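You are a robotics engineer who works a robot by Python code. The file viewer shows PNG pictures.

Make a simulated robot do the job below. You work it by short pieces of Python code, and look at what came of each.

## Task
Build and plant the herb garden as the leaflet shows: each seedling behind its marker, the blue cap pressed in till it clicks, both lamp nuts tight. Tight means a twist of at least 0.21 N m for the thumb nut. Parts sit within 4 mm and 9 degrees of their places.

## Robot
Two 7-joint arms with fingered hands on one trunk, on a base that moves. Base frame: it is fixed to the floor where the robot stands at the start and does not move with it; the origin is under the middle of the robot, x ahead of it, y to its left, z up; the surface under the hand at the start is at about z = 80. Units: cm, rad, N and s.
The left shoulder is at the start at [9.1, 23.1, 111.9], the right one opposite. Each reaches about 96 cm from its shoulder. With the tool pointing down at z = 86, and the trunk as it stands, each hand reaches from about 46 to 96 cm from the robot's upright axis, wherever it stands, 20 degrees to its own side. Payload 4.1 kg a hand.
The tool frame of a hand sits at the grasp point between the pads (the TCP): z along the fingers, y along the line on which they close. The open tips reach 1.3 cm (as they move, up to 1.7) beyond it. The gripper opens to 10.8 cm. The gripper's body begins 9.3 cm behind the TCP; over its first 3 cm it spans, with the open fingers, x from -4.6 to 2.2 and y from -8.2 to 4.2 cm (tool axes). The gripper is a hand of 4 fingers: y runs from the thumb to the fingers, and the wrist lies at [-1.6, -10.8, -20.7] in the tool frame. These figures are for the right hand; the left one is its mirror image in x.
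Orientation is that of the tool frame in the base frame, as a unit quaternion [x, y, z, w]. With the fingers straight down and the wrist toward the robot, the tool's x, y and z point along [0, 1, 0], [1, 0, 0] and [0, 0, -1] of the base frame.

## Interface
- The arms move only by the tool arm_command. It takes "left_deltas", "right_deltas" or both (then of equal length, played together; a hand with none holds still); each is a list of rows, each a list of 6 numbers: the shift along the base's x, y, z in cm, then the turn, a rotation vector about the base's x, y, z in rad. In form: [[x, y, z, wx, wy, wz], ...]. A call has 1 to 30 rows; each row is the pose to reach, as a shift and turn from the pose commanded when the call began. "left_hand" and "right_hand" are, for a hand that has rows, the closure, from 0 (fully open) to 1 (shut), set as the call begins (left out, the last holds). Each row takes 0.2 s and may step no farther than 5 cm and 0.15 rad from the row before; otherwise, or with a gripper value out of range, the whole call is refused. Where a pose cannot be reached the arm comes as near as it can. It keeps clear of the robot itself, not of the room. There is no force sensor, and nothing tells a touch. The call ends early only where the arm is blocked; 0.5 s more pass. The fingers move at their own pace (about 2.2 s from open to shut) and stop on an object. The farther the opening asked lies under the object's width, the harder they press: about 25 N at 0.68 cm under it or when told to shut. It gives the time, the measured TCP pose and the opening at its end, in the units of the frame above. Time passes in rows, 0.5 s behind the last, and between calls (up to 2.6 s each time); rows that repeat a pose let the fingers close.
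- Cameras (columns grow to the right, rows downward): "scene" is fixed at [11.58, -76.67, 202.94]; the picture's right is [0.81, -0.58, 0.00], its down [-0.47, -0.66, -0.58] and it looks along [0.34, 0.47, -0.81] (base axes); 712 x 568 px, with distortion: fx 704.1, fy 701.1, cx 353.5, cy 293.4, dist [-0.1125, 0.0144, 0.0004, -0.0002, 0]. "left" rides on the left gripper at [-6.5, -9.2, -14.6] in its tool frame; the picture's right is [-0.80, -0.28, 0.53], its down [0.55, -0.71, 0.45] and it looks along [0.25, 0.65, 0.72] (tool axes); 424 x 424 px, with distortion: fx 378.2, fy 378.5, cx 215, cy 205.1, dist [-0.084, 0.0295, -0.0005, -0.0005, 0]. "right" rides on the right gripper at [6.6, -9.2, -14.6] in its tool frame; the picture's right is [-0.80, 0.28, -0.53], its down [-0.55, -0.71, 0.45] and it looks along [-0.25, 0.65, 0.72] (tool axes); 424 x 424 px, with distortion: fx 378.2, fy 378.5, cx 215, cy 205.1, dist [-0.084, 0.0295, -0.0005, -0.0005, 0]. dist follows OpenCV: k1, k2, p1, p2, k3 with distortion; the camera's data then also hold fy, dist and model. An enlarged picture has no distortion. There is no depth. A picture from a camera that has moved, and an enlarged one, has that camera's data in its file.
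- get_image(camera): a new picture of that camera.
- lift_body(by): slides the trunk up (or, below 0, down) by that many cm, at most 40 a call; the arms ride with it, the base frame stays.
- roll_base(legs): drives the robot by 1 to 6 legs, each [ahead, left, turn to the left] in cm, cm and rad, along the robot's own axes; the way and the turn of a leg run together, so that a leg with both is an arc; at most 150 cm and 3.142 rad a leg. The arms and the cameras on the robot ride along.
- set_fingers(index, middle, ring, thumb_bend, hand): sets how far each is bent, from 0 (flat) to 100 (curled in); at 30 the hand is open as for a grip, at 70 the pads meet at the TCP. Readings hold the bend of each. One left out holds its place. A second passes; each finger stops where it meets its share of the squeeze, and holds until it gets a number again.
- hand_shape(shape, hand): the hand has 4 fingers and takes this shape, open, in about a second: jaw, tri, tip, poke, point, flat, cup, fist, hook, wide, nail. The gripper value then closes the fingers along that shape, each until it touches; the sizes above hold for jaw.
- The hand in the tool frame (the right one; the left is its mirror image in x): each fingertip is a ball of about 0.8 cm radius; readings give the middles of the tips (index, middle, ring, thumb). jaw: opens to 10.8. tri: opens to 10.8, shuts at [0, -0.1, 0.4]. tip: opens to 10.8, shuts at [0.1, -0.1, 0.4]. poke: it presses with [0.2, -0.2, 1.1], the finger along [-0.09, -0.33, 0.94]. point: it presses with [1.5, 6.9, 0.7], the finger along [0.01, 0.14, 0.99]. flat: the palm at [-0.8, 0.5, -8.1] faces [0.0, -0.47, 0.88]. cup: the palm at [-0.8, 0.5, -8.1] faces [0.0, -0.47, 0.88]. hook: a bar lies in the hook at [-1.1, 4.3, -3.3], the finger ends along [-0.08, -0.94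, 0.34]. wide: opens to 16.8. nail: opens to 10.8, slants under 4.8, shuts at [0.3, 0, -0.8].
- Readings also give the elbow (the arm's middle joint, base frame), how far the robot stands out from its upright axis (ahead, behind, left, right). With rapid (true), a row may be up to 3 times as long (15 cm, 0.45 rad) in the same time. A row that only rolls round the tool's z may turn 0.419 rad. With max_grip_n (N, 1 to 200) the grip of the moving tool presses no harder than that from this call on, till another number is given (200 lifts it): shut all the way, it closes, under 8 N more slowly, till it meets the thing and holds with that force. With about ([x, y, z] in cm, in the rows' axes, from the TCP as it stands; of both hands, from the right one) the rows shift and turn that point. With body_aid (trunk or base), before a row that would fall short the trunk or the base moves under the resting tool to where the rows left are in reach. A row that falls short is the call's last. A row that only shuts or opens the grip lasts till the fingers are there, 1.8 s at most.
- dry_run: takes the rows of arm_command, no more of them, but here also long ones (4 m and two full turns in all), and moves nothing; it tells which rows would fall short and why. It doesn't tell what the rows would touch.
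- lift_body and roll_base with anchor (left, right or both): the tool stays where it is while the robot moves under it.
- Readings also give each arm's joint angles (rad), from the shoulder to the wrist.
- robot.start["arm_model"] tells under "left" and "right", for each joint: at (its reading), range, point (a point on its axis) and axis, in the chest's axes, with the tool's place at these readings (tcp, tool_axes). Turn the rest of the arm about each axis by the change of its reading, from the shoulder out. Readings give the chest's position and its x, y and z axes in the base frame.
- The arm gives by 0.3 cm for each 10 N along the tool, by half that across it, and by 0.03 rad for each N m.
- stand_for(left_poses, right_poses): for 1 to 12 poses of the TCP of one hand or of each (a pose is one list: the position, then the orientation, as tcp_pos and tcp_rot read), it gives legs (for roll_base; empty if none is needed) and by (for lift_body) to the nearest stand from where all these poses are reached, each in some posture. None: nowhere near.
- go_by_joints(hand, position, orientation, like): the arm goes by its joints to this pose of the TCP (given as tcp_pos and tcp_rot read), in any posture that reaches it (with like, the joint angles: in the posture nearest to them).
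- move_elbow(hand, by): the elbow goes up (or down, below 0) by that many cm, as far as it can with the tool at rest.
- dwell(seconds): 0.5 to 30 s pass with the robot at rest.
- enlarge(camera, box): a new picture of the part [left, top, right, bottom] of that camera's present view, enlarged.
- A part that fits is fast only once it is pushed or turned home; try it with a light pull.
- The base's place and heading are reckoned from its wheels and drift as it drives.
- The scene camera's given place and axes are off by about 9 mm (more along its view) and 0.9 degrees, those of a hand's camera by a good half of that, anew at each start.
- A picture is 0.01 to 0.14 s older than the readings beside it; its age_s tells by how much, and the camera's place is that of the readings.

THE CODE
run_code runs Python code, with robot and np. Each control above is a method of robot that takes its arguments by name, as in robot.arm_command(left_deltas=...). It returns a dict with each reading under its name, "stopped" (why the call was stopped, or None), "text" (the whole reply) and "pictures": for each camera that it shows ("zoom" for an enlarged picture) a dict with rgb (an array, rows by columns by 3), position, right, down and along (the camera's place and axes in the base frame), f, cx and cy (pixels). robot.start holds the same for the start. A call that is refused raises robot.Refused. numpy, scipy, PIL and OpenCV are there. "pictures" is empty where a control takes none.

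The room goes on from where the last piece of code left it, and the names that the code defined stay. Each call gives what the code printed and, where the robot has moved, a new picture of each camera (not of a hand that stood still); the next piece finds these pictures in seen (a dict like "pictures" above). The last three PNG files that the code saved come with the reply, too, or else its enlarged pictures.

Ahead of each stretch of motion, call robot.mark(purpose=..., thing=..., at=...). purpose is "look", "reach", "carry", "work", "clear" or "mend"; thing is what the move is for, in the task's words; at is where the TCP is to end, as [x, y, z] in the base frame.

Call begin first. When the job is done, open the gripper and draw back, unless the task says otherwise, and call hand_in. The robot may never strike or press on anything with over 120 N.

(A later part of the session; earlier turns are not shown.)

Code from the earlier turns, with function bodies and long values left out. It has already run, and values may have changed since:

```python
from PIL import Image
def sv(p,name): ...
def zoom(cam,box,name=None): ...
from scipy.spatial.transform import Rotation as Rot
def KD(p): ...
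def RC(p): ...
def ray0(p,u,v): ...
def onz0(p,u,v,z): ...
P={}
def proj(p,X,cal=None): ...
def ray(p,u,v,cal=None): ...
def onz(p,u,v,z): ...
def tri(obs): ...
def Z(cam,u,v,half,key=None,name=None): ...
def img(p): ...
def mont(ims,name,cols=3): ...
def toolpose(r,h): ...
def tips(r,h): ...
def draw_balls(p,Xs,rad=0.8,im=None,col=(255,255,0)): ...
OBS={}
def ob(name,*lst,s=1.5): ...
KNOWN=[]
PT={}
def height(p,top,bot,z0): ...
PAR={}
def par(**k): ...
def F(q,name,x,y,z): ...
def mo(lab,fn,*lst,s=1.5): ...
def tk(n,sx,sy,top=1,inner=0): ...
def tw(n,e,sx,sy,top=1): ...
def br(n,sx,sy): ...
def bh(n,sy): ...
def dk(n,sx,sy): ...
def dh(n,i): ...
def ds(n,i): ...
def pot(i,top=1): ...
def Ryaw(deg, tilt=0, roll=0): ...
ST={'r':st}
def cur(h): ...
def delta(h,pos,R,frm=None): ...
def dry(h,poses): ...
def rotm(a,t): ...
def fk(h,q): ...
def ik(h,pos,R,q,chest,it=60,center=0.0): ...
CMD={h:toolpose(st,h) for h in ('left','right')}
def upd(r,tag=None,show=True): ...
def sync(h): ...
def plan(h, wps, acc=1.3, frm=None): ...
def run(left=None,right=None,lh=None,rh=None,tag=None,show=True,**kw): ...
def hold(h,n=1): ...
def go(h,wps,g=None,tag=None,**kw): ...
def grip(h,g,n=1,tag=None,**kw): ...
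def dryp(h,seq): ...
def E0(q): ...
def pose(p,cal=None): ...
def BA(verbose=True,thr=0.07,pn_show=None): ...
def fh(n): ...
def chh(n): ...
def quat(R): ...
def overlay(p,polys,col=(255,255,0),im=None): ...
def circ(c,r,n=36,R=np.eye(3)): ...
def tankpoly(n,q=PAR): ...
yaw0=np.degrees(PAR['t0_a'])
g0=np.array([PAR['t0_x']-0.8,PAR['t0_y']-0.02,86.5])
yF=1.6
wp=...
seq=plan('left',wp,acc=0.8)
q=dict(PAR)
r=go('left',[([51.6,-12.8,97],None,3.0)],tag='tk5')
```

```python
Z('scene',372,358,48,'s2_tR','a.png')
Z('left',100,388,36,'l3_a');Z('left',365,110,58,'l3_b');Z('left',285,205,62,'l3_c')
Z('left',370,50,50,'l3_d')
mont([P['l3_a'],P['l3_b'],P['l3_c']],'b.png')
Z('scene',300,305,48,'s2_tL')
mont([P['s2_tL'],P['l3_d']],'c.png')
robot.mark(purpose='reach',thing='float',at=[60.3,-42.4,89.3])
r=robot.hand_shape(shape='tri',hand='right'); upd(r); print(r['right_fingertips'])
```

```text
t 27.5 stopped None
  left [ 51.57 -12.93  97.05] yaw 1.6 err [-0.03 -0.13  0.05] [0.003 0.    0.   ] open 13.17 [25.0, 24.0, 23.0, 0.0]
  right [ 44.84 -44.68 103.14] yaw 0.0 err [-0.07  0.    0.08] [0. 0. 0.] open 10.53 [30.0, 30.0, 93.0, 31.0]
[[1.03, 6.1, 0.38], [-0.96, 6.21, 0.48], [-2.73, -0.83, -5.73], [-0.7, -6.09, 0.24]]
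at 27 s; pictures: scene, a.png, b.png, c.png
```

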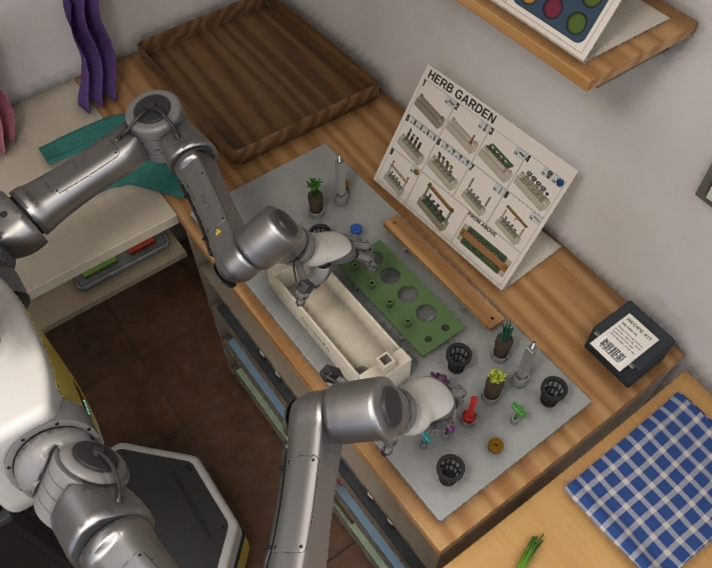

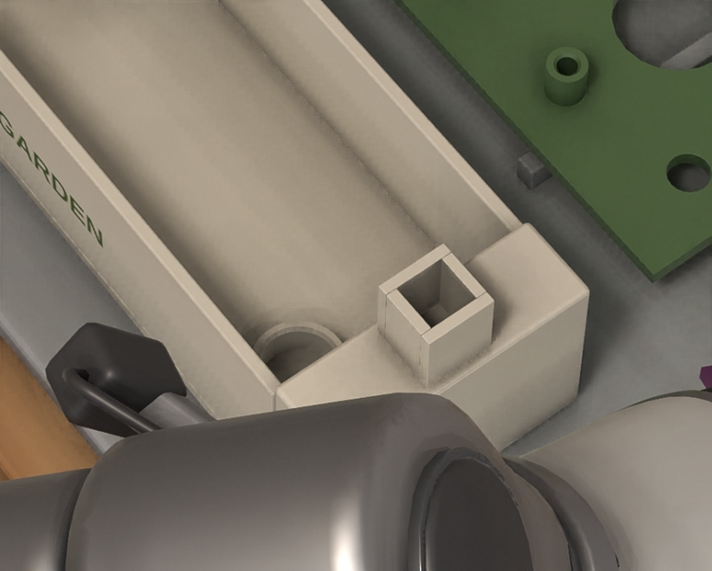

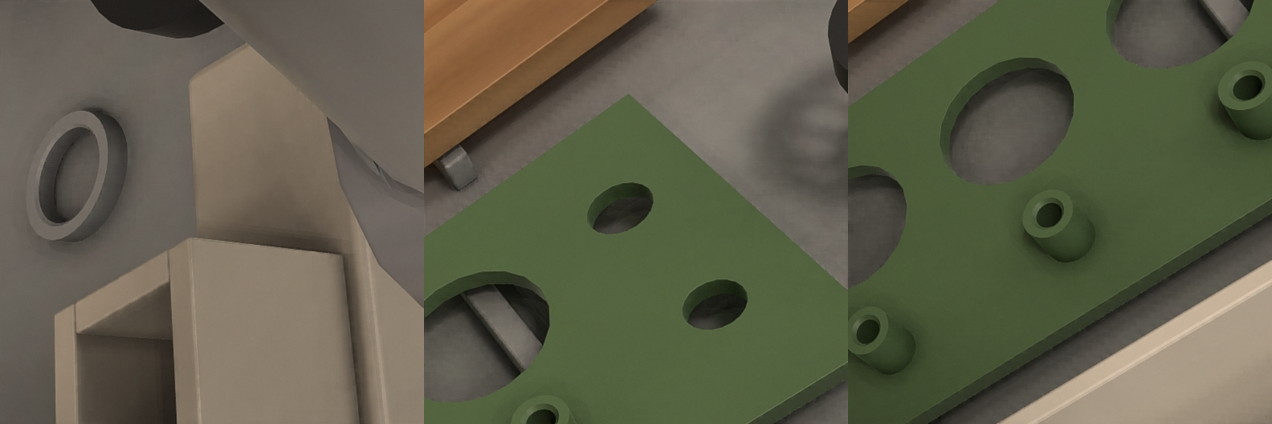

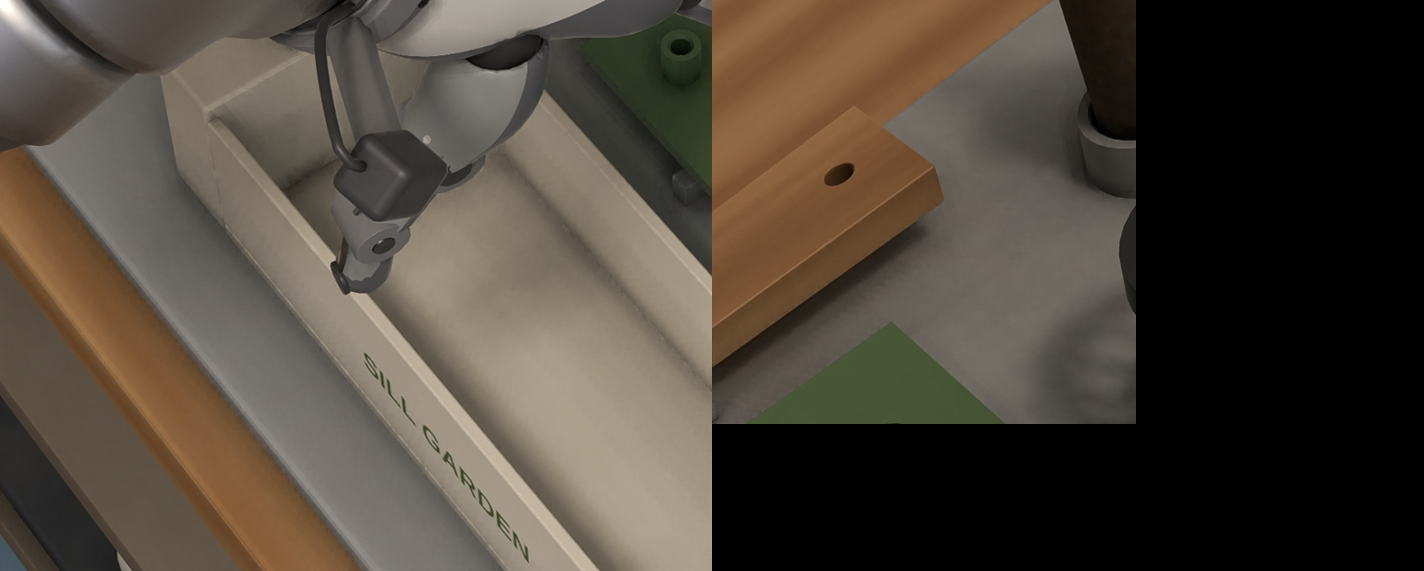

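```python
S='s2_tR'
for (sx,sy),uv in {(-1,1):(379,286),(1,1):(443,243),(1,-1):(494,300),(-1,-1):(429,343)}.items(): mo('tw1',tw('t1',-1,sx,sy),(S,*uv),s=2)
mo('t1',tk('t1',1,-1,1,1),(S,527,222),s=2.5);mo('t1',tk('t1',1,-1),(S,590,291),s=2.5);mo('t1',tk('t1',-1,-1,1,1),(S,275,389),s=2.5);mo('t1',tk('t1',1,-1,0),(S,579,397),s=2.5)
mo('tw1',tw('t1',-1,-1,-1,0),(S,428,386),s=2.5);mo('t1',tk('t1',-1,1,1,1),('s2_tL',207,111),s=2.5);mo('t1',tk('t1',-1,1,0),('s2_tL',178,177),s=3)
mo('tw1',tw('t1',1,1,1),('l3_a',54,314),s=3);mo('tw1',tw('t1',1,1,-1),('l3_a',190,236),s=3);mo('tw1',tw('t1',1,1,-1,0),('l3_a',343,254),s=3);mo('t1',tk('t1',1,1),('l3_a',189,79),s=4)
ob('ring',('l3_a',68,168),s=2)
mo('deckFR',dk('d0',1,-1),('l3_b',205,94),('l3_d',180,322));mo('ch',chh('d0'),('l3_b',196,208));mo('fh',fh('d0'),('l3_b',291,304))
mo('dh',dh('d0',2),('l3_c',159,121),s=2.5);mo('ds',ds('d0',2),('l3_c',200,213));mo('ds',ds('d0',1),('l3_c',20,329));mo('ds',ds('d0',3),('l3_c',399,85))
mo('bhR',bh('b0',-1),('l3_d',127,174));mo('bar',br('b0',1,-1),('l3_d',143,106),s=2.5);mo('bar',br('b0',-1,-1),('l3_d',222,166),s=2.5)
BA(thr=0.1)
zm=PAR['zm']
ims=[]
for p,n,c in (('s_tankN','t0',(279,275)),('s2_tR','t1',(299,350))):
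    C=F(PAR,n,-2.2,-11.6,zm+2.25)
    im=overlay(P[p],[circ(C,1.55),circ(C,1.33),C]); ims.append(im.crop((c[0]-100,c[1]-100,c[0]+100,c[1]+100)).resize((500,500),Image.LANCZOS))
mont(ims,'a.png')
fl=PT['floatTop']
pl=[circ(fl,0.6),circ([fl[0],fl[1],zm+2.3],1.15),circ([fl[0],fl[1],zm],1.15),circ([fl[0],fl[1],zm+1.0],1.55),circ([fl[0],fl[1],zm],1.55)]
mont([overlay(P['s_float'],pl).crop((150,0,574,424)),overlay(P['r1_b'],pl),overlay(P['r0_b'],pl)],'b.png')
```

```text
cost 50.8 298
scene [0.694 0.325 2.191] [-0.616 -0.961 -0.084] sd [0.19  0.265 0.187] [0.119 0.081 0.085]
left [-0.586  0.091  0.239] [-0.206 -0.581 -0.411] sd [0.076 0.072 0.092] [0.091 0.083 0.092]
right [-0.005 -0.324  0.718] [ 0.256 -0.181 -0.252] sd [0.116 0.094 0.131] [0.164 0.199 0.137]
zm=81.550(0.16), t0_x=60.190(0.05), t0_y=27.371(0.07), t0_a=-1.553(0.00), TL=34.249(0.08), TW=9.830(0.05), TH=7.066(0.09), TB=3.118(0.04), TS=2.428(0.03), TT=2.871(0.04), HS=31.166(0.05), b0_x=76.983(0.08), b0_y=-13.370(0.04), b0_a=0.027(0.00), BZ=2.210(0.14), BL=34.294(0.07), BW=3.944(0.06), d0_x=65.977(0.05), d0_y=-13.681(0.04), d0_a=0.027(0.00), DZ=1.977(0.13), DL=27.661(0.05), DW=11.164(0.05), DHx=1.398(0.03), DHy=10.770(0.03), DP=5.794(0.01), DSx=-3.398(0.03), DSh=1.515(0.04), PH=4.956(0.14), p0_x=60.450(0.06), p0_y=7.263(0.07), p1_x=50.085(0.09), p1_y=-48.979(0.08), p2_x=75.154(0.12), p2_y=-48.168(0.08), p3_x=65.466(0.09), p3_y=-32.471(0.07), e_x=0.028(0.03), e_y=-0.120(0.08), e_a=0.003(0.00), FHx=-2.196(0.04), FHy=-11.604(0.04), CHx=2.200(0.05), CHy=-11.592(0.04), t1_x=51.402(0.05), t1_y=-12.132(0.06), t1_a=0.026(0.00)
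cap [69.185  6.401 83.005] [0.062 0.062 0.135]
leafBR [ 85.749 -23.405  79.961] [0.278 0.146 0.355]
leafframeBR [ 85.786 -22.592  80.971] [0.2   0.115 0.267]
nutR [ 60.655 -49.462  82.629] [0.111 0.076 0.159]
floatTop [ 60.27  -42.362  89.933] [0.108 0.06  0.151]
studR [ 73.281 -41.981  96.08 ] [0.125 0.062 0.134]
basilTL [ 54.933 -40.973  87.232] [0.103 0.066 0.16 ]
chivesTL [ 50.438 -40.118  87.232] [0.094 0.068 0.16 ]
ring [59.18  15.64  81.895] [0.048 0.061 0.103]
cressM [51.267 13.339 87.244] [0.06  0.077 0.109]
('potL', 'l0_pot', (252, 331), array([-0.114,  0.02 ]))
('pot', 'r0_a', (108, 214), array([ 0.196, -0.188]))
('bar', 'l1_a', (79, 70), array([0.032, 0.101]))
('bar', 'r1_d', (144, 198), array([-0.056, -0.112]))
('deckFL', 'l2_a', (103, 409), array([0.044, 0.163]))
('pot3', 'l2_d', (258, 243), array([0.194, 0.008]))
('t1', 's2_tL', (178, 177), array([ 0.045, -0.134]))
('tw1', 'l3_a', (343, 254), array([0.111, 0.019]))
('known', 'l0_fing2', (95, 333), array([-0.107,  0.008]))
('known', 's_rhand', (546, 194), array([0.175, 0.074]))
('known', 's_rhand', (137, 386), array([ 0.132, -0.154]))
('known', 's1_lhand', (555, 305), array([-0.006,  0.143]))
('known', 's1_lhand', (167, 446), array([-0.049,  0.111]))
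('known', 's1_rhand', (564, 224), array([0.093, 0.192]))
at 27 s; pictures: a.png, b.png
```

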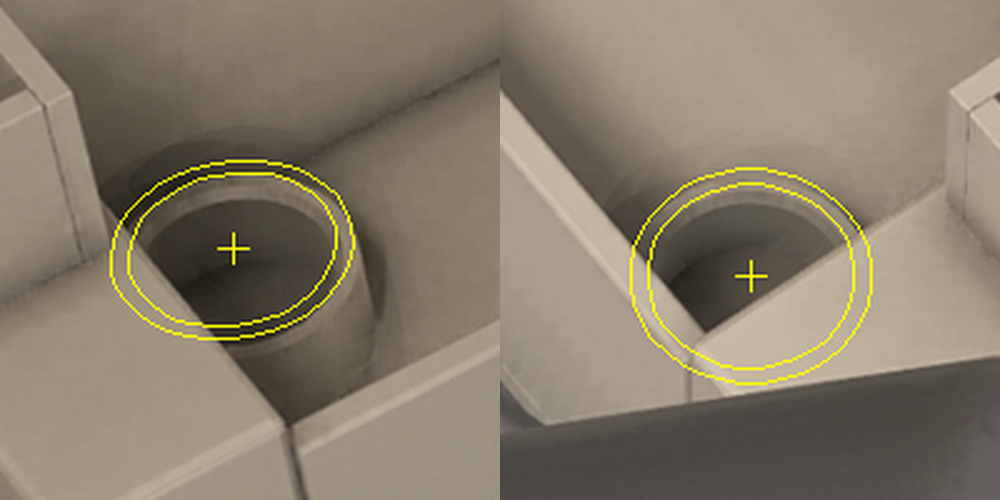

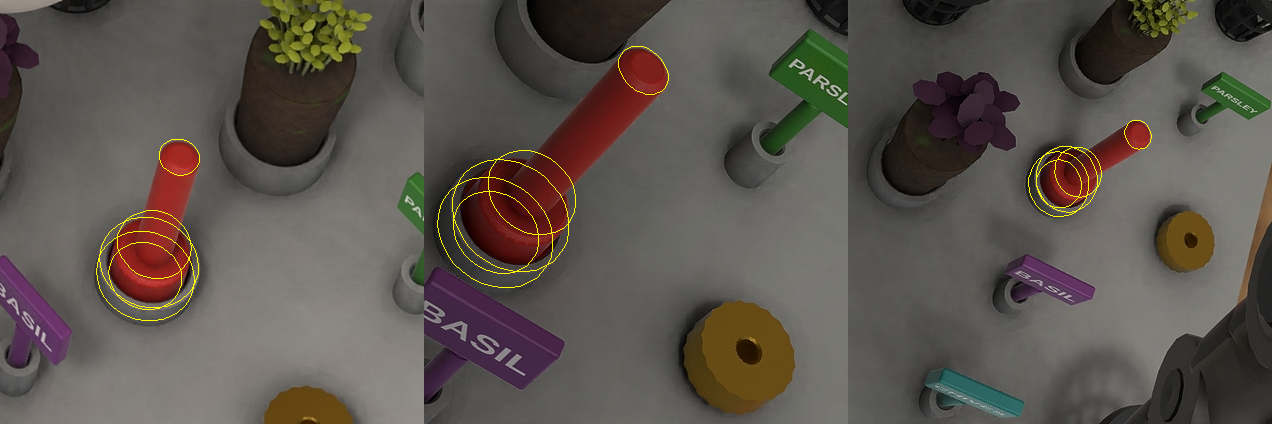

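```python
fl=PT['floatTop']
gp=np.array([fl[0]-0.15,fl[1],89.4])
r=go('right',[(gp+[0,0,6.5],Ryaw(0),3.5,3),(gp,None,1.6)],g=0.73,tag='fl1'); print(r['right_fingertips'])
a=draw_balls(Z('scene',460,390,48),tips(r,'right')); b=draw_balls(Z('right',215,280,70,'r4_a'),tips(r,'right'))
b=overlay(P['r4_a'],[circ(fl,0.58)],im=b)
mont([a,b],'a.png')
```

```text
t 30.6 stopped None
  left [ 51.58 -12.93  97.06] yaw 1.6 err [-0.02 -0.13  0.06] [0.003 0.    0.   ] open 13.17 [25.0, 24.0, 23.0, 0.0]
  right [ 59.92 -42.37  89.67] yaw 0.0 err [-0.2   -0.008  0.27 ] [0.001 0.004 0.   ] open 2.78 [59.0, 59.0, 95.0, 59.0]
[[0.87, 2.18, 0.31], [-1.05, 2.26, 0.51], [-2.71, -0.82, -5.94], [-0.14, -2.25, 0.37]]
at 31 s; pictures: scene, right, a.png
```

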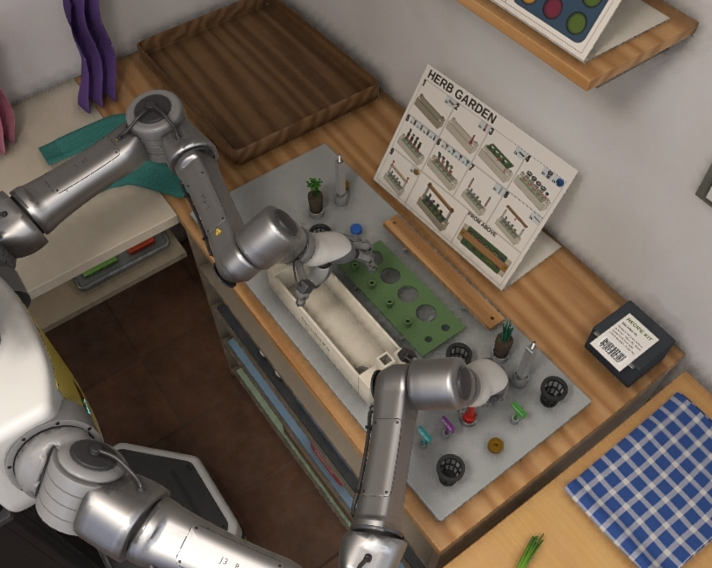

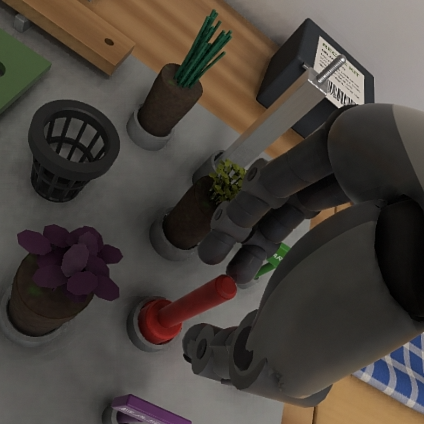

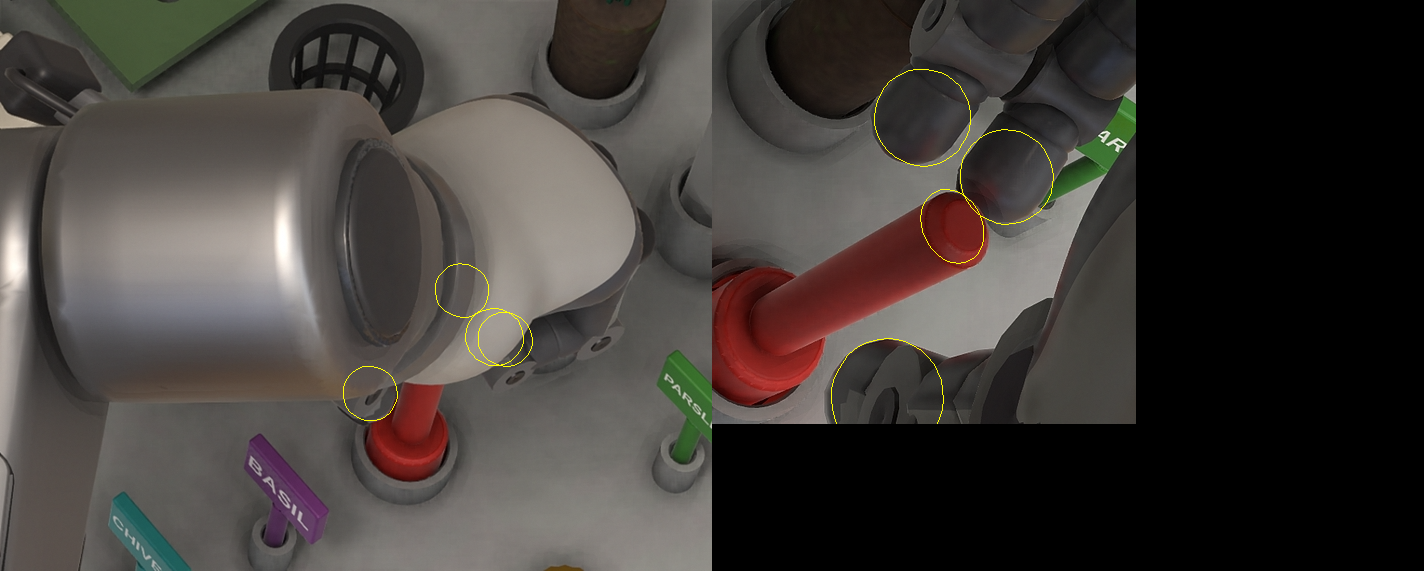

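```python
Z('right',70,50,50,'r4_b');Z('right',75,150,55,'r4_c');Z('right',310,85,45,'r4_d');Z('right',175,310,65,'r4_e');Z('right',175,105,60,'r4_f');Z('right',150,388,36,'r4_g')
mont([P['r4_b'],P['r4_c'],P['r4_d']],'a.png');mont([P['r4_e'],P['r4_f'],P['r4_g']],'b.png')
print(proj(P['r4_a'],tips(ST['r'],'right')))
```

```text
[[210.534 117.295]
 [294.685 176.614]
 [666.008 282.251]
 [175.341 396.932]]
at 31 s; pictures: a.png, b.png
```

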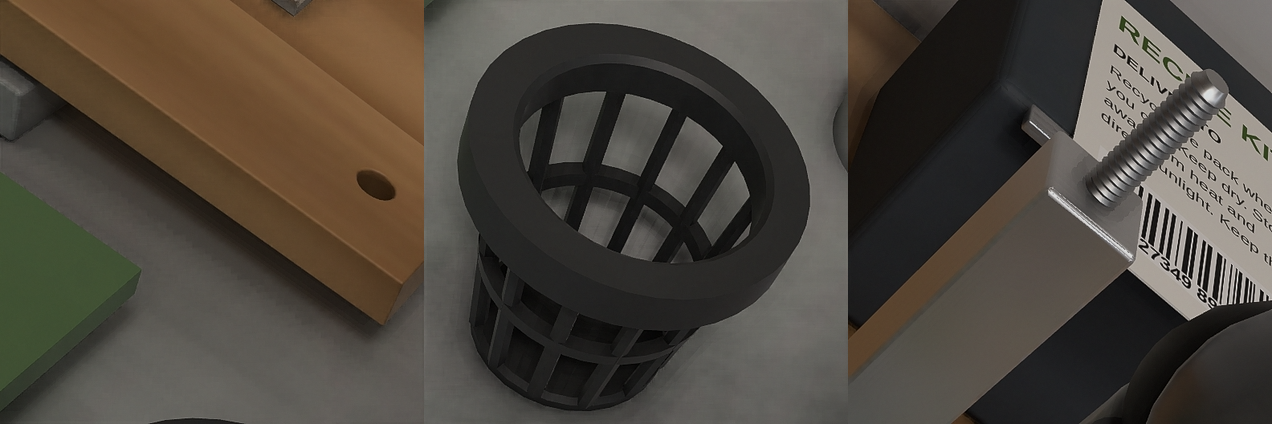

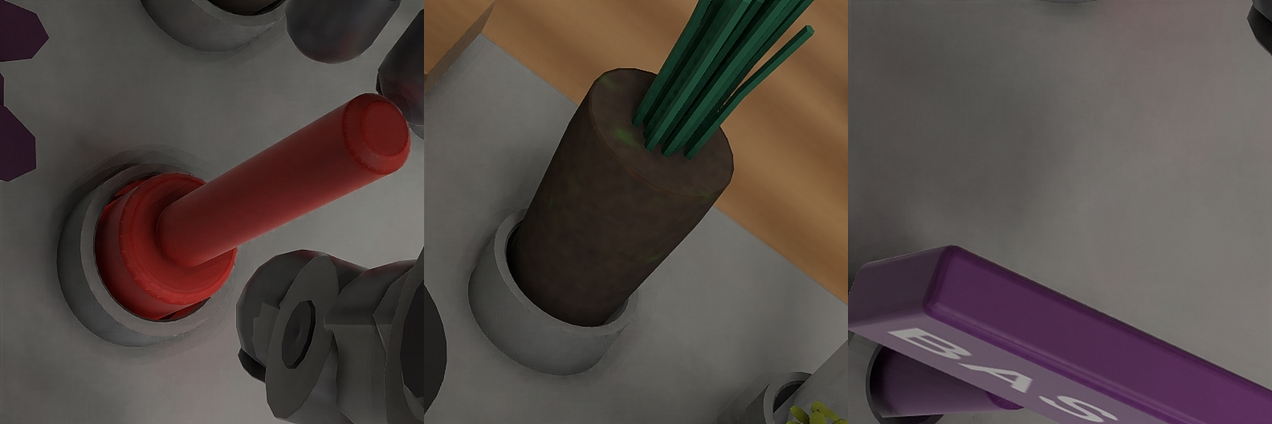

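```python
mo('bhR',bh('b0',-1),('r4_b',376,185));mo('bar',br('b0',-1,-1),('r4_b',403,283),s=3);mo('deckFR',dk('d0',1,-1),('r4_b',141,269),s=2)
mo('pot3',pot(3),('r4_c',221,160),s=5);ob('studR',('r4_d',363,86),s=4);ob('floatTop',('r4_e',379,131),s=3);ob('basilTL',('r4_g',104,246),s=5)
tr=tips(ST['r'],'right')
KNOWN.append(('r4_a',209,117,tr[0],0.08));KNOWN.append(('r4_a',293,177,tr[1],0.08))
BA(thr=0.13)
fl=PT['floatTop']; zm=PAR['zm']
print(tri([o[:3] for o in OBS['floatTop']]))
```

```text
cost 53.9 316
scene [0.672 0.353 2.154] [-0.601 -0.95  -0.099] sd [0.188 0.251 0.17 ] [0.112 0.08  0.074]
left [-0.585  0.084  0.174] [-0.177 -0.598 -0.423] sd [0.073 0.069 0.084] [0.089 0.082 0.085]
right [-0.098 -0.308  0.653] [ 0.308  0.02  -0.319] sd [0.06  0.057 0.093] [0.102 0.103 0.122]
zm=81.577(0.15), t0_x=60.185(0.05), t0_y=27.367(0.07), t0_a=-1.552(0.00), TL=34.258(0.07), TW=9.829(0.05), TH=7.066(0.09), TB=3.120(0.04), TS=2.426(0.03), TT=2.872(0.04), HS=31.172(0.04), b0_x=76.964(0.07), b0_y=-13.399(0.04), b0_a=0.027(0.00), BZ=2.266(0.13), BL=34.296(0.06), BW=3.935(0.06), d0_x=65.969(0.05), d0_y=-13.707(0.04), d0_a=0.027(0.00), DZ=2.001(0.12), DL=27.670(0.05), DW=11.169(0.05), DHx=1.396(0.03), DHy=10.776(0.03), DP=5.794(0.01), DSx=-3.401(0.03), DSh=1.515(0.04), PH=4.980(0.14), p0_x=60.438(0.06), p0_y=7.245(0.07), p1_x=50.077(0.08), p1_y=-48.997(0.07), p2_x=75.155(0.12), p2_y=-48.185(0.08), p3_x=65.446(0.08), p3_y=-32.491(0.06), e_x=0.026(0.03), e_y=-0.135(0.08), e_a=0.004(0.00), FHx=-2.203(0.04), FHy=-11.607(0.04), CHx=2.195(0.05), CHy=-11.594(0.04), t1_x=51.394(0.04), t1_y=-12.141(0.06), t1_a=0.027(0.00)
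cap [69.181  6.385 83.046] [0.063 0.062 0.13 ]
leafBR [ 85.7   -23.455  80.079] [0.273 0.139 0.343]
leafframeBR [ 85.743 -22.637  81.078] [0.196 0.108 0.255]
nutR [ 60.642 -49.485  82.717] [0.098 0.065 0.15 ]
floatTop [ 60.24  -42.383  90.008] [0.091 0.053 0.128]
studR [ 73.221 -42.005  96.222] [0.108 0.054 0.104]
basilTL [ 54.907 -41.001  87.302] [0.078 0.058 0.141]
chivesTL [ 50.421 -40.13   87.299] [0.08  0.063 0.142]
ring [59.17  15.635 81.928] [0.047 0.06  0.098]
cressM [51.251 13.329 87.273] [0.059 0.075 0.106]
('pot', 'r0_a', (108, 214), array([ 0.194, -0.184]))
('deckFL', 'l2_a', (103, 409), array([0.035, 0.154]))
('pot3', 'l2_d', (258, 243), array([0.212, 0.021]))
('t1', 's2_tL', (178, 177), array([ 0.033, -0.134]))
('known', 's_rhand', (546, 194), array([0.174, 0.078]))
('known', 's_rhand', (137, 386), array([ 0.135, -0.153]))
('known', 's1_lhand', (555, 305), array([0.002, 0.152]))
('known', 's1_rhand', (564, 224), array([0.086, 0.19 ]))
(array([ 60.238, -42.383,  90.009]), [0.004, 0.043, 0.012, 0.034])
at 31 s; pictures: none, as the robot has not moved
```

```python
sync('right'); sync('left')
gp=np.array([fl[0]-0.15,fl[1]+0.03,89.5])
r=run(right=[(gp,Ryaw(0))],tag=None,show=False) if False else None
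r=run(right=[(gp,Ryaw(0))]*3,rh=1.0,max_grip_n=10,tag='fl2'); print(r['right_fingertips'])
Rg,tg=cur('right')
b=draw_balls(Z('right',185,300,70,'r5_a'),tips(r,'right'))
b=overlay(P['r5_a'],[circ(fl,0.58),circ([fl[0],fl[1],zm+1.8],1.15)],im=b); b.save('a.png')
```

```text
t 31.7 stopped None
  left [ 51.58 -12.93  97.05] yaw 1.6 err [ 0.    0.   -0.01] [0. 0. 0.] open 13.17 [25.0, 24.0, 23.0, 0.0]
  right [ 60.04 -42.26  89.59] yaw 0.0 err [-0.05   0.093  0.09 ] [-0.003 -0.003  0.   ] open 0.38 [69.0, 69.0, 95.0, 67.0]
[[1.01, 0.79, 0.45], [-1.0, 0.83, 0.48], [-2.71, -0.82, -5.94], [-0.06, -1.28, 0.32]]
at 32 s; pictures: scene, right, a.png
```

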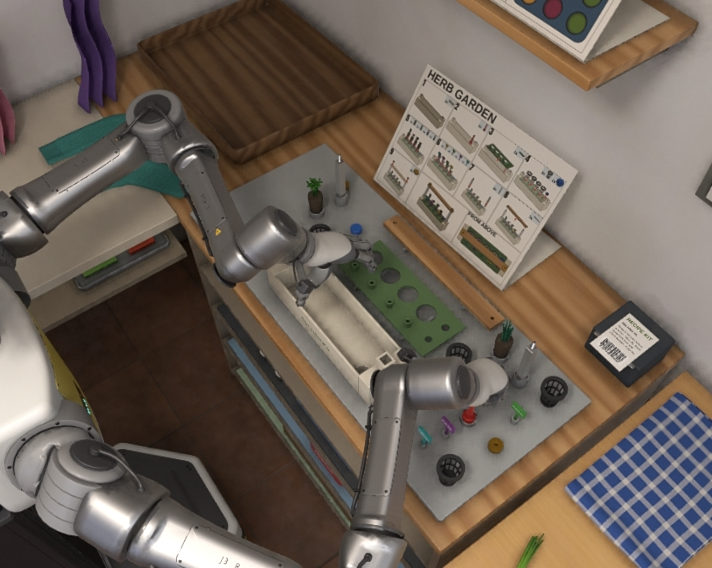

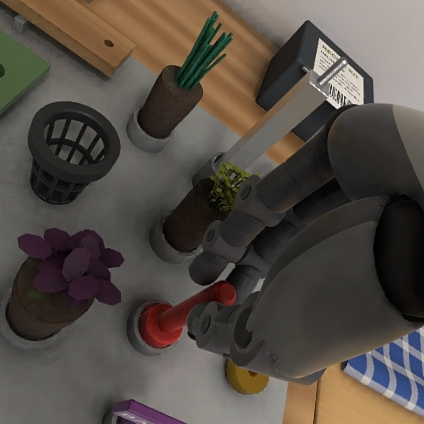

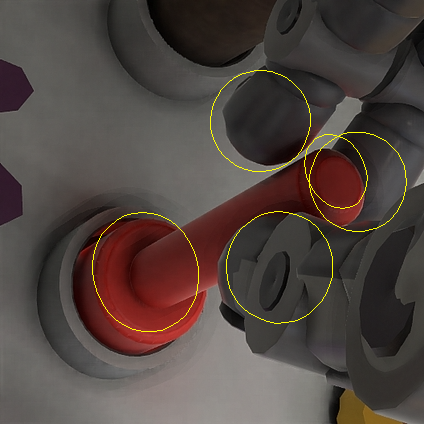

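```python
sock=F(PAR,'t1',-2.2,-11.6,zm+1.9); print(sock)
robot.mark(purpose='carry',thing='float',at=[sock[0],sock[1],89.9])
p0=CMD['right'][1]
sR=plan('right',[([p0[0],p0[1],p0[2]+2],None,1.2,0.5),([p0[0],p0[1],102.5],None,3.5,3),([sock[0],sock[1],102.5],None,3.5,3),([sock[0],sock[1],94.0],None,2.0)])
sL=plan('left',[([63,-2,96],Ryaw(1.5),2.5)])
print(len(sR),len(sL))
r=run(right=sR,left=sL,tag='fl3'); print(r['right_fingertips'],r['right_joint angles'])
```

```text
[ 49.503 -23.795  83.477]
16 8
t 36.1 stopped None
  left [63.06 -1.88 96.04] yaw 1.6 err [0.06 0.12 0.04] [0.003 0.    0.002] open 13.17 [25.0, 24.0, 23.0, 0.0]
  right [ 49.62 -23.73  93.89] yaw 0.0 err [ 0.117  0.065 -0.11 ] [-0.003 -0.003  0.   ] open 0.56 [70.0, 70.0, 100.0, 67.0]
[[0.88, 0.68, 0.35], [-1.0, 0.82, 0.42], [-2.71, -0.33, -7.04], [0.12, -1.05, 0.25]] [1.018, 1.052, -0.876, 2.342, 0.866, -1.639, 1.356]
at 36 s; pictures: scene, right, left
```

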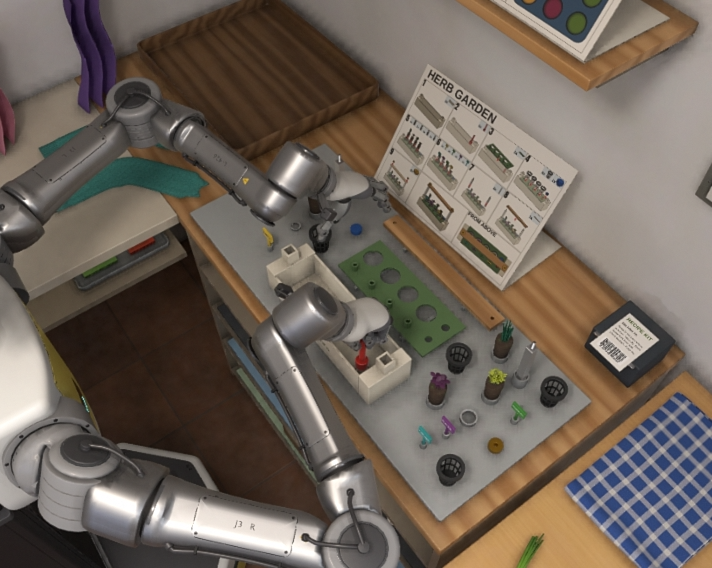

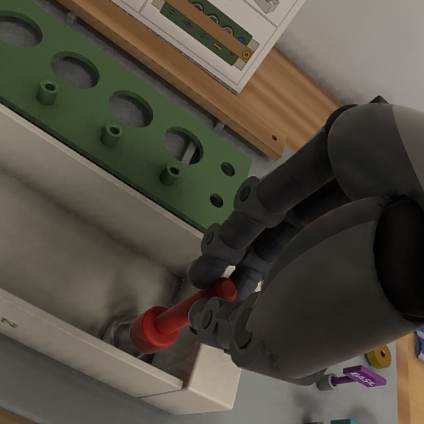

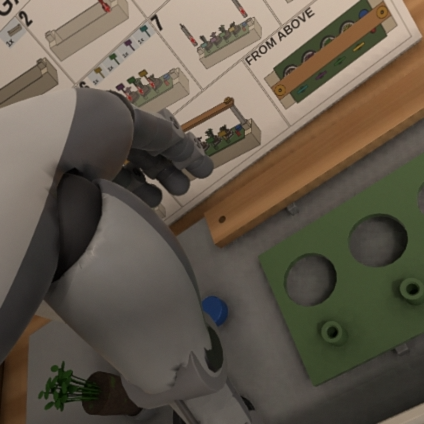

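```python
Z('right',145,330,48,'r6_a');Z('right',195,175,55,'r6_b');Z('right',195,375,48,'r6_c')
Rg,tg=cur('right')
pl=[circ(sock,1.5),circ(sock,1.27)]
mont([overlay(P['r6_a'],pl),P['r6_b'],overlay(P['r6_c'],tankpoly('t1'))],'a.png')
Z('scene',372,358,48,'s3_a');Z('scene',300,268,48,'s3_b')
mont([P['s3_a'],overlay(P['s3_b'],tankpoly('t1'))],'b.png')
Z('right',75,85,70,'r6_d');Z('right',255,105,60,'r6_e');Z('right',365,365,58,'r6_f')
mont([P['r6_d'],P['r6_e'],P['r6_f']],'c.png')
```

```text
at 36 s; pictures: a.png, b.png, c.png
```

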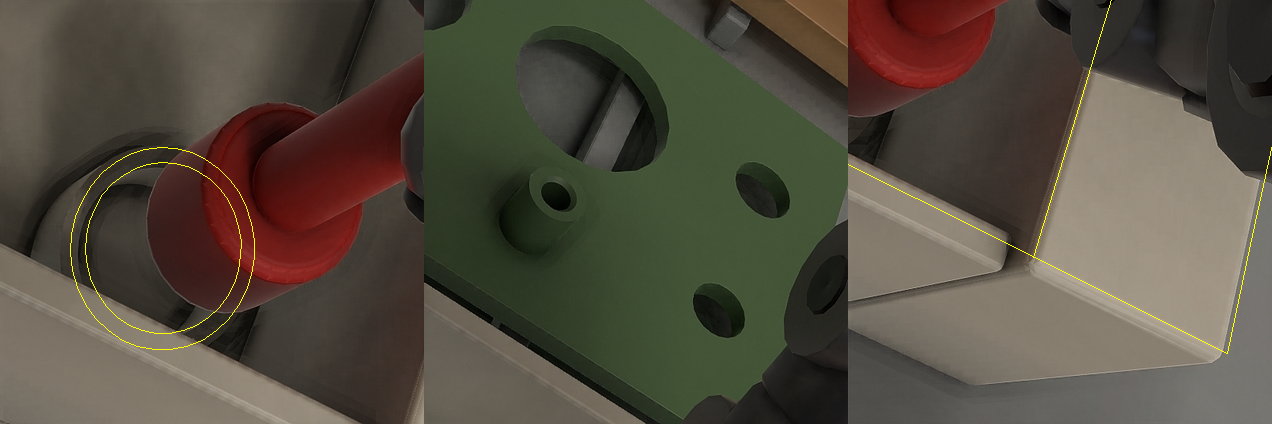

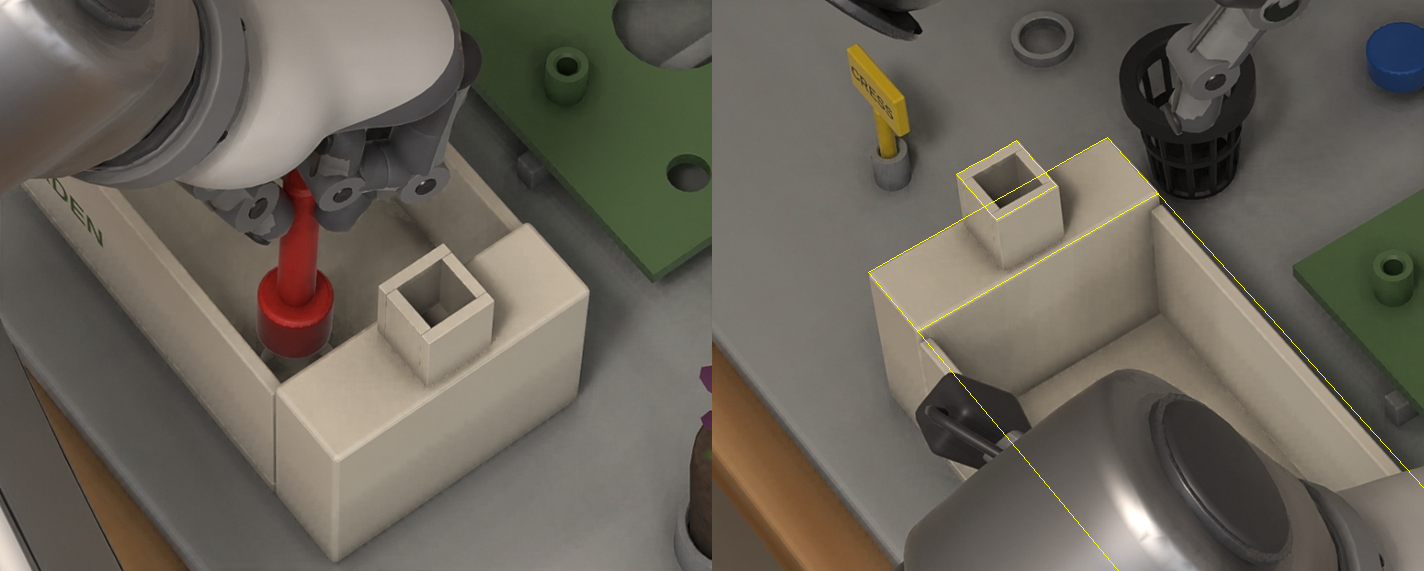

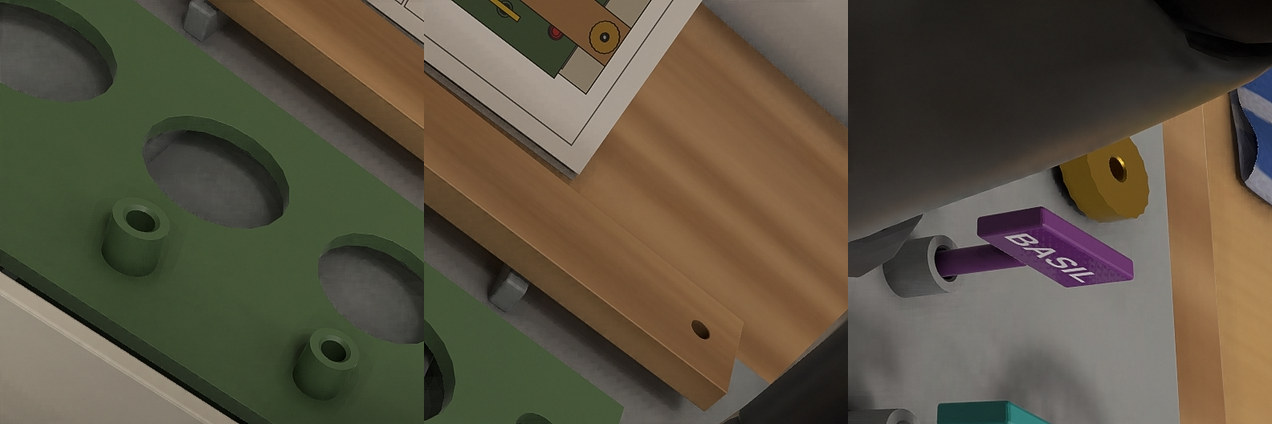

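```python
mo('dh',dh('d0',3),('r6_b',168,99),s=2.5);mo('ds',ds('d0',3),('r6_b',129,194));mo('ch',chh('d0'),('r6_b',339,190));mo('fh',fh('d0'),('r6_b',295,310))
mo('t1',tk('t1',-1,-1,1,1),('r6_c',180,262),s=4);mo('t1',tk('t1',-1,-1),('r6_c',375,358),('s3_a',336,459),s=4);mo('t1',tk('t1',-1,-1,0),('r6_c',123,385),('s3_a',336,563),s=3)
for (sx,sy),uv in {(-1,1):(245,175),(1,1):(305,141),(1,-1):(345,186),(-1,-1):(285,221)}.items(): mo('tw1',tw('t1',1,sx,sy),('s3_b',*uv),s=2.5)
mo('ds',ds('d0',1),('r6_d',140,219));mo('ds',ds('d0',2),('r6_d',333,349));mo('dh',dh('d0',1),('r6_d',215.5,172),s=2.5)
mo('bhR',bh('b0',-1),('r6_e',276.5,329));ob('leafframeBR',('r6_e',149,145));ob('leafBR',('r6_e',154,175),s=3)
ob('nutR',('r6_f',270,167),s=2);ob('basilTL',('r6_f',194,207),s=3)
BA(thr=0.13); zm=PAR['zm']
A_=tri([('r6_a',281.5,193.5),('s3_a',295.5,295)]); B_=tri([('r6_a',223,226),('s3_a',294,326)]); print(A_,B_,tg)
sock=F(PAR,'t1',-2.2,-11.6,zm+1.9); print(sock)
pl=[circ(sock,1.5),circ(sock,1.27),circ(A_[0],1.15),circ(B_[0],1.15)]
im=overlay(P['r6_a'],pl); im=Image.fromarray(np.clip(np.asarray(im)*1.6,0,255).astype(np.uint8)).resize((848,848),Image.LANCZOS); im.save('a.png')
```

```text
cost 62.4 358
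scene [0.719 0.315 2.189] [-0.619 -0.975 -0.068] sd [0.176 0.204 0.148] [0.089 0.075 0.066]
left [-0.563  0.099  0.124] [-0.139 -0.614 -0.406] sd [0.071 0.067 0.074] [0.084 0.081 0.079]
right [-0.074 -0.322  0.741] [ 0.299 -0.059 -0.245] sd [0.055 0.051 0.079] [0.086 0.091 0.076]
zm=81.497(0.11), t0_x=60.202(0.04), t0_y=27.408(0.06), t0_a=-1.553(0.00), TL=34.237(0.07), TW=9.843(0.05), TH=7.095(0.08), TB=3.111(0.04), TS=2.427(0.03), TT=2.876(0.04), HS=31.169(0.04), b0_x=76.908(0.06), b0_y=-13.435(0.04), b0_a=0.026(0.00), BZ=2.413(0.10), BL=34.273(0.06), BW=3.930(0.06), d0_x=65.933(0.04), d0_y=-13.732(0.03), d0_a=0.026(0.00), DZ=2.128(0.09), DL=27.665(0.04), DW=11.168(0.05), DHx=1.387(0.03), DHy=10.779(0.03), DP=5.794(0.01), DSx=-3.395(0.03), DSh=1.486(0.04), PH=5.077(0.11), p0_x=60.424(0.06), p0_y=7.232(0.07), p1_x=50.065(0.08), p1_y=-48.974(0.07), p2_x=75.110(0.11), p2_y=-48.176(0.07), p3_x=65.426(0.08), p3_y=-32.500(0.05), e_x=0.026(0.03), e_y=-0.123(0.07), e_a=0.003(0.00), FHx=-2.189(0.04), FHy=-11.611(0.04), CHx=2.204(0.04), CHy=-11.599(0.04), t1_x=51.398(0.04), t1_y=-12.102(0.04), t1_a=0.026(0.00)
cap [69.166  6.367 83.058] [0.064 0.063 0.122]
leafBR [ 85.323 -23.652  80.571] [0.188 0.096 0.215]
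leafframeBR [ 85.472 -22.79   81.422] [0.12  0.067 0.143]
nutR [ 60.627 -49.458  82.726] [0.081 0.059 0.117]
floatTop [ 60.238 -42.367  90.008] [0.085 0.05  0.124]
studR [ 73.202 -42.004  96.192] [0.101 0.051 0.098]
basilTL [ 54.926 -40.989  87.299] [0.068 0.055 0.111]
chivesTL [ 50.439 -40.113  87.296] [0.074 0.059 0.116]
ring [59.16  15.639 81.931] [0.047 0.059 0.087]
cressM [51.234 13.334 87.274] [0.059 0.074 0.099]
('potL', 'l0_pot', (252, 331), array([-0.139,  0.031]))
('pot', 'r0_a', (108, 214), array([ 0.185, -0.173]))
('pot3', 'l2_d', (258, 243), array([0.217, 0.056]))
('known', 's_rhand', (546, 194), array([0.183, 0.098]))
('known', 's_rhand', (137, 386), array([ 0.137, -0.129]))
('known', 's1_lhand', (555, 305), array([-0.007,  0.15 ]))
('known', 's1_rhand', (564, 224), array([0.1  , 0.194]))
(array([ 49.367, -23.7  ,  87.963]), [0.055, 0.055]) (array([ 49.306, -23.705,  86.08 ]), [0.043, 0.043]) [ 49.62 -23.73  93.89]
[ 49.503 -23.756  83.397]
at 36 s; pictures: a.png
```

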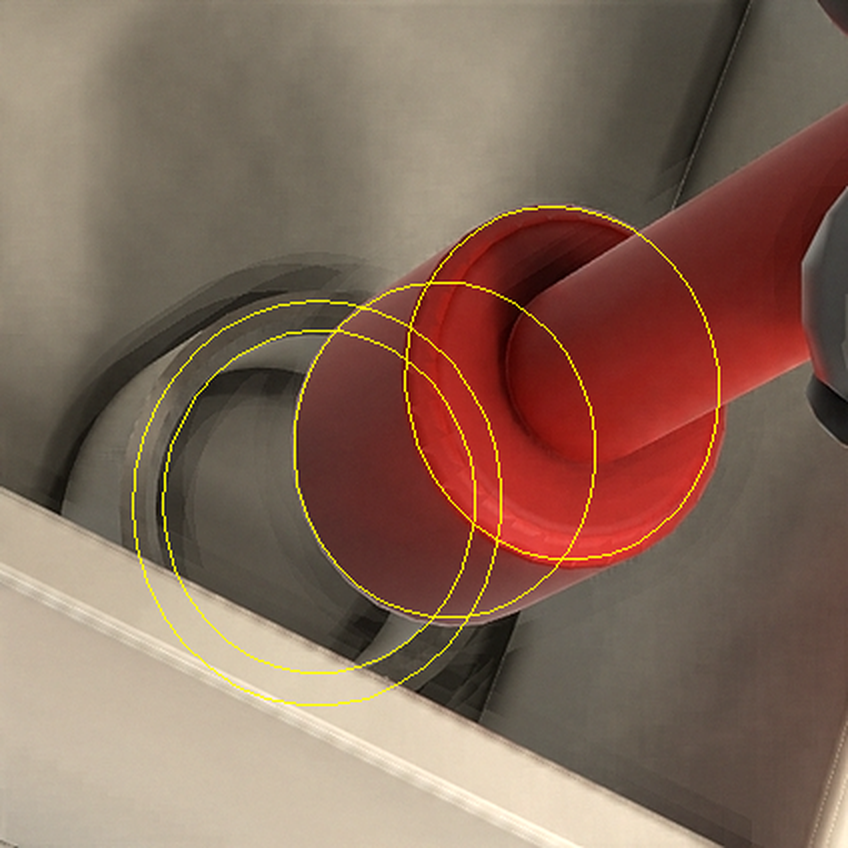

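```python
def corr(h,Xf,Xt,Rr=np.eye(3)):
    Rc,pc=CMD[h]; return np.asarray(Xt,float)+Rr@(pc-np.asarray(Xf,float)),Rr@Rc
def upright(ax):
    ax=np.asarray(ax,float)/np.linalg.norm(ax); v=np.cross(ax,[0,0,1.]); s=np.linalg.norm(v)
    return Rot.from_rotvec(v/max(s,1e-9)*np.arcsin(s)).as_matrix()
foot=np.array([49.30,-23.72,85.8]); Rr=upright(tg+[0.0,0,0]-foot)
tgt=np.array([49.47,-23.74,81.95])
w1=corr('right',foot,tgt+[0,0,2.4],Rr); w2=corr('right',foot,tgt,Rr)
r=go('right',[w1+(0.9,0.3),w2+(0.6,)],tag='fl4'); print(r['right_fingertips'])
Z('right',150,325,55,'r7_a'); Z('scene',372,358,48,'s4_a'); mont([P['s4_a'],P['r7_a']],'a.png')
```

```text
t 37.8 stopped None
  left [63.06 -1.88 96.04] yaw 1.6 err [0.06 0.12 0.04] [0.003 0.    0.002] open 13.17 [25.0, 24.0, 23.0, 0.0]
  right [ 49.24 -23.71  90.04] yaw 0.0 err [-0.108  0.095 -0.112] [-0.    -0.004 -0.   ] open 0.55 [70.0, 70.0, 100.0, 67.0]
[[1.01, 0.73, 0.47], [-1.0, 0.82, 0.42], [-2.71, -0.33, -7.04], [0.12, -1.05, 0.25]]
at 38 s; pictures: scene, right, a.png
```

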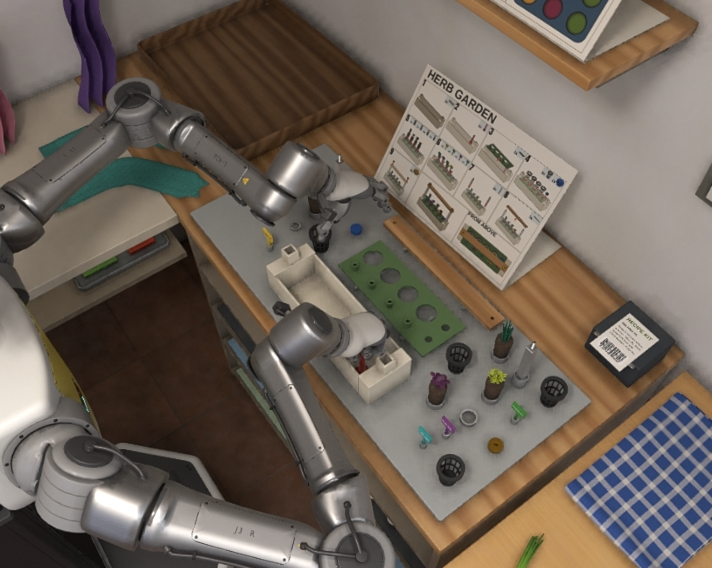

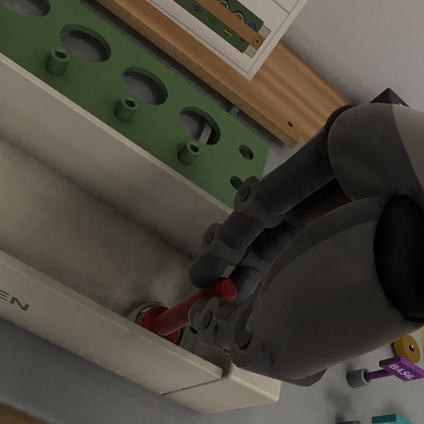

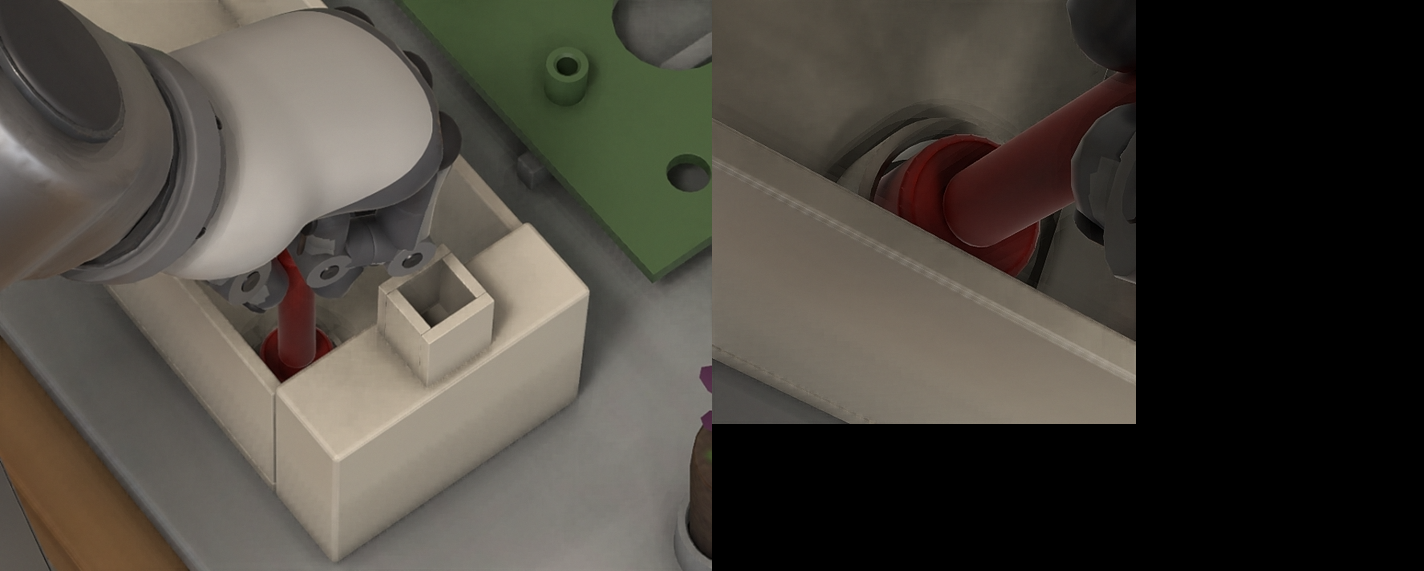

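```python
robot.mark(purpose='clear',thing='float',at=[50,-49,95])
r=grip('right',0.77)
p0=CMD['right'][1]
sR=plan('right',[([p0[0],p0[1],98.5],None,3.0,3),([50.07,-48.97,97],Ryaw(0),3.5)])
r=run(right=sR,tag='fl5')
robot.mark(purpose='reach',thing='deck',at=[65.95,-14.55,83.45])
ya=np.degrees(PAR['d0_a']); gd=F(PAR,'d0',0.0,-0.85,83.45)
sync('left')
r=go('left',[(gd+[0,0,8],Ryaw(ya),3.0,3),(gd+[0,0,2.5],None,1.8)],g=0.2,tag='dk1'); print(r['left_fingertips'])
Z('scene',372,358,48,'s5_a','a.png')
```

```text
t 39.5 stopped None
  left [63.06 -1.88 96.04] yaw 1.6 err [0.06 0.12 0.04] [0.003 0.    0.002] open 13.17 [25.0, 24.0, 23.0, 0.0]
  right [ 49.25 -23.71  90.07] yaw 0.0 err [-0.098  0.095 -0.082] [-0.    -0.007  0.   ] open 2.59 [61.0, 61.0, 95.0, 60.0]
t 42.4 stopped None
  left [63.03 -1.93 96.07] yaw 1.6 err [0.03 0.07 0.07] [0.003 0.    0.002] open 13.17 [25.0, 24.0, 23.0, 0.0]
  right [ 50.01 -48.86  96.99] yaw -0.0 err [-0.06  0.11 -0.01] [ 0.001 -0.001 -0.   ] open 2.62 [61.0, 61.0, 95.0, 60.0]
t 44.7 stopped None
  left [ 66.   -14.59  85.67] yaw 1.5 err [ 0.045 -0.008 -0.28 ] [-0.004  0.001  0.001] open 13.52 [24.0, 24.0, 22.0, 1.0]
  right [ 50.   -48.86  96.98] yaw -0.0 err [-0.07  0.11 -0.02] [ 0.001 -0.001 -0.   ] open 2.62 [61.0, 61.0, 95.0, 60.0]
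[[-0.86, 7.56, -0.35], [1.0, 7.51, -0.4], [2.69, 7.52, -0.78], [0.93, -7.53, -0.54]]
at 45 s; pictures: scene, right, left, a.png
```

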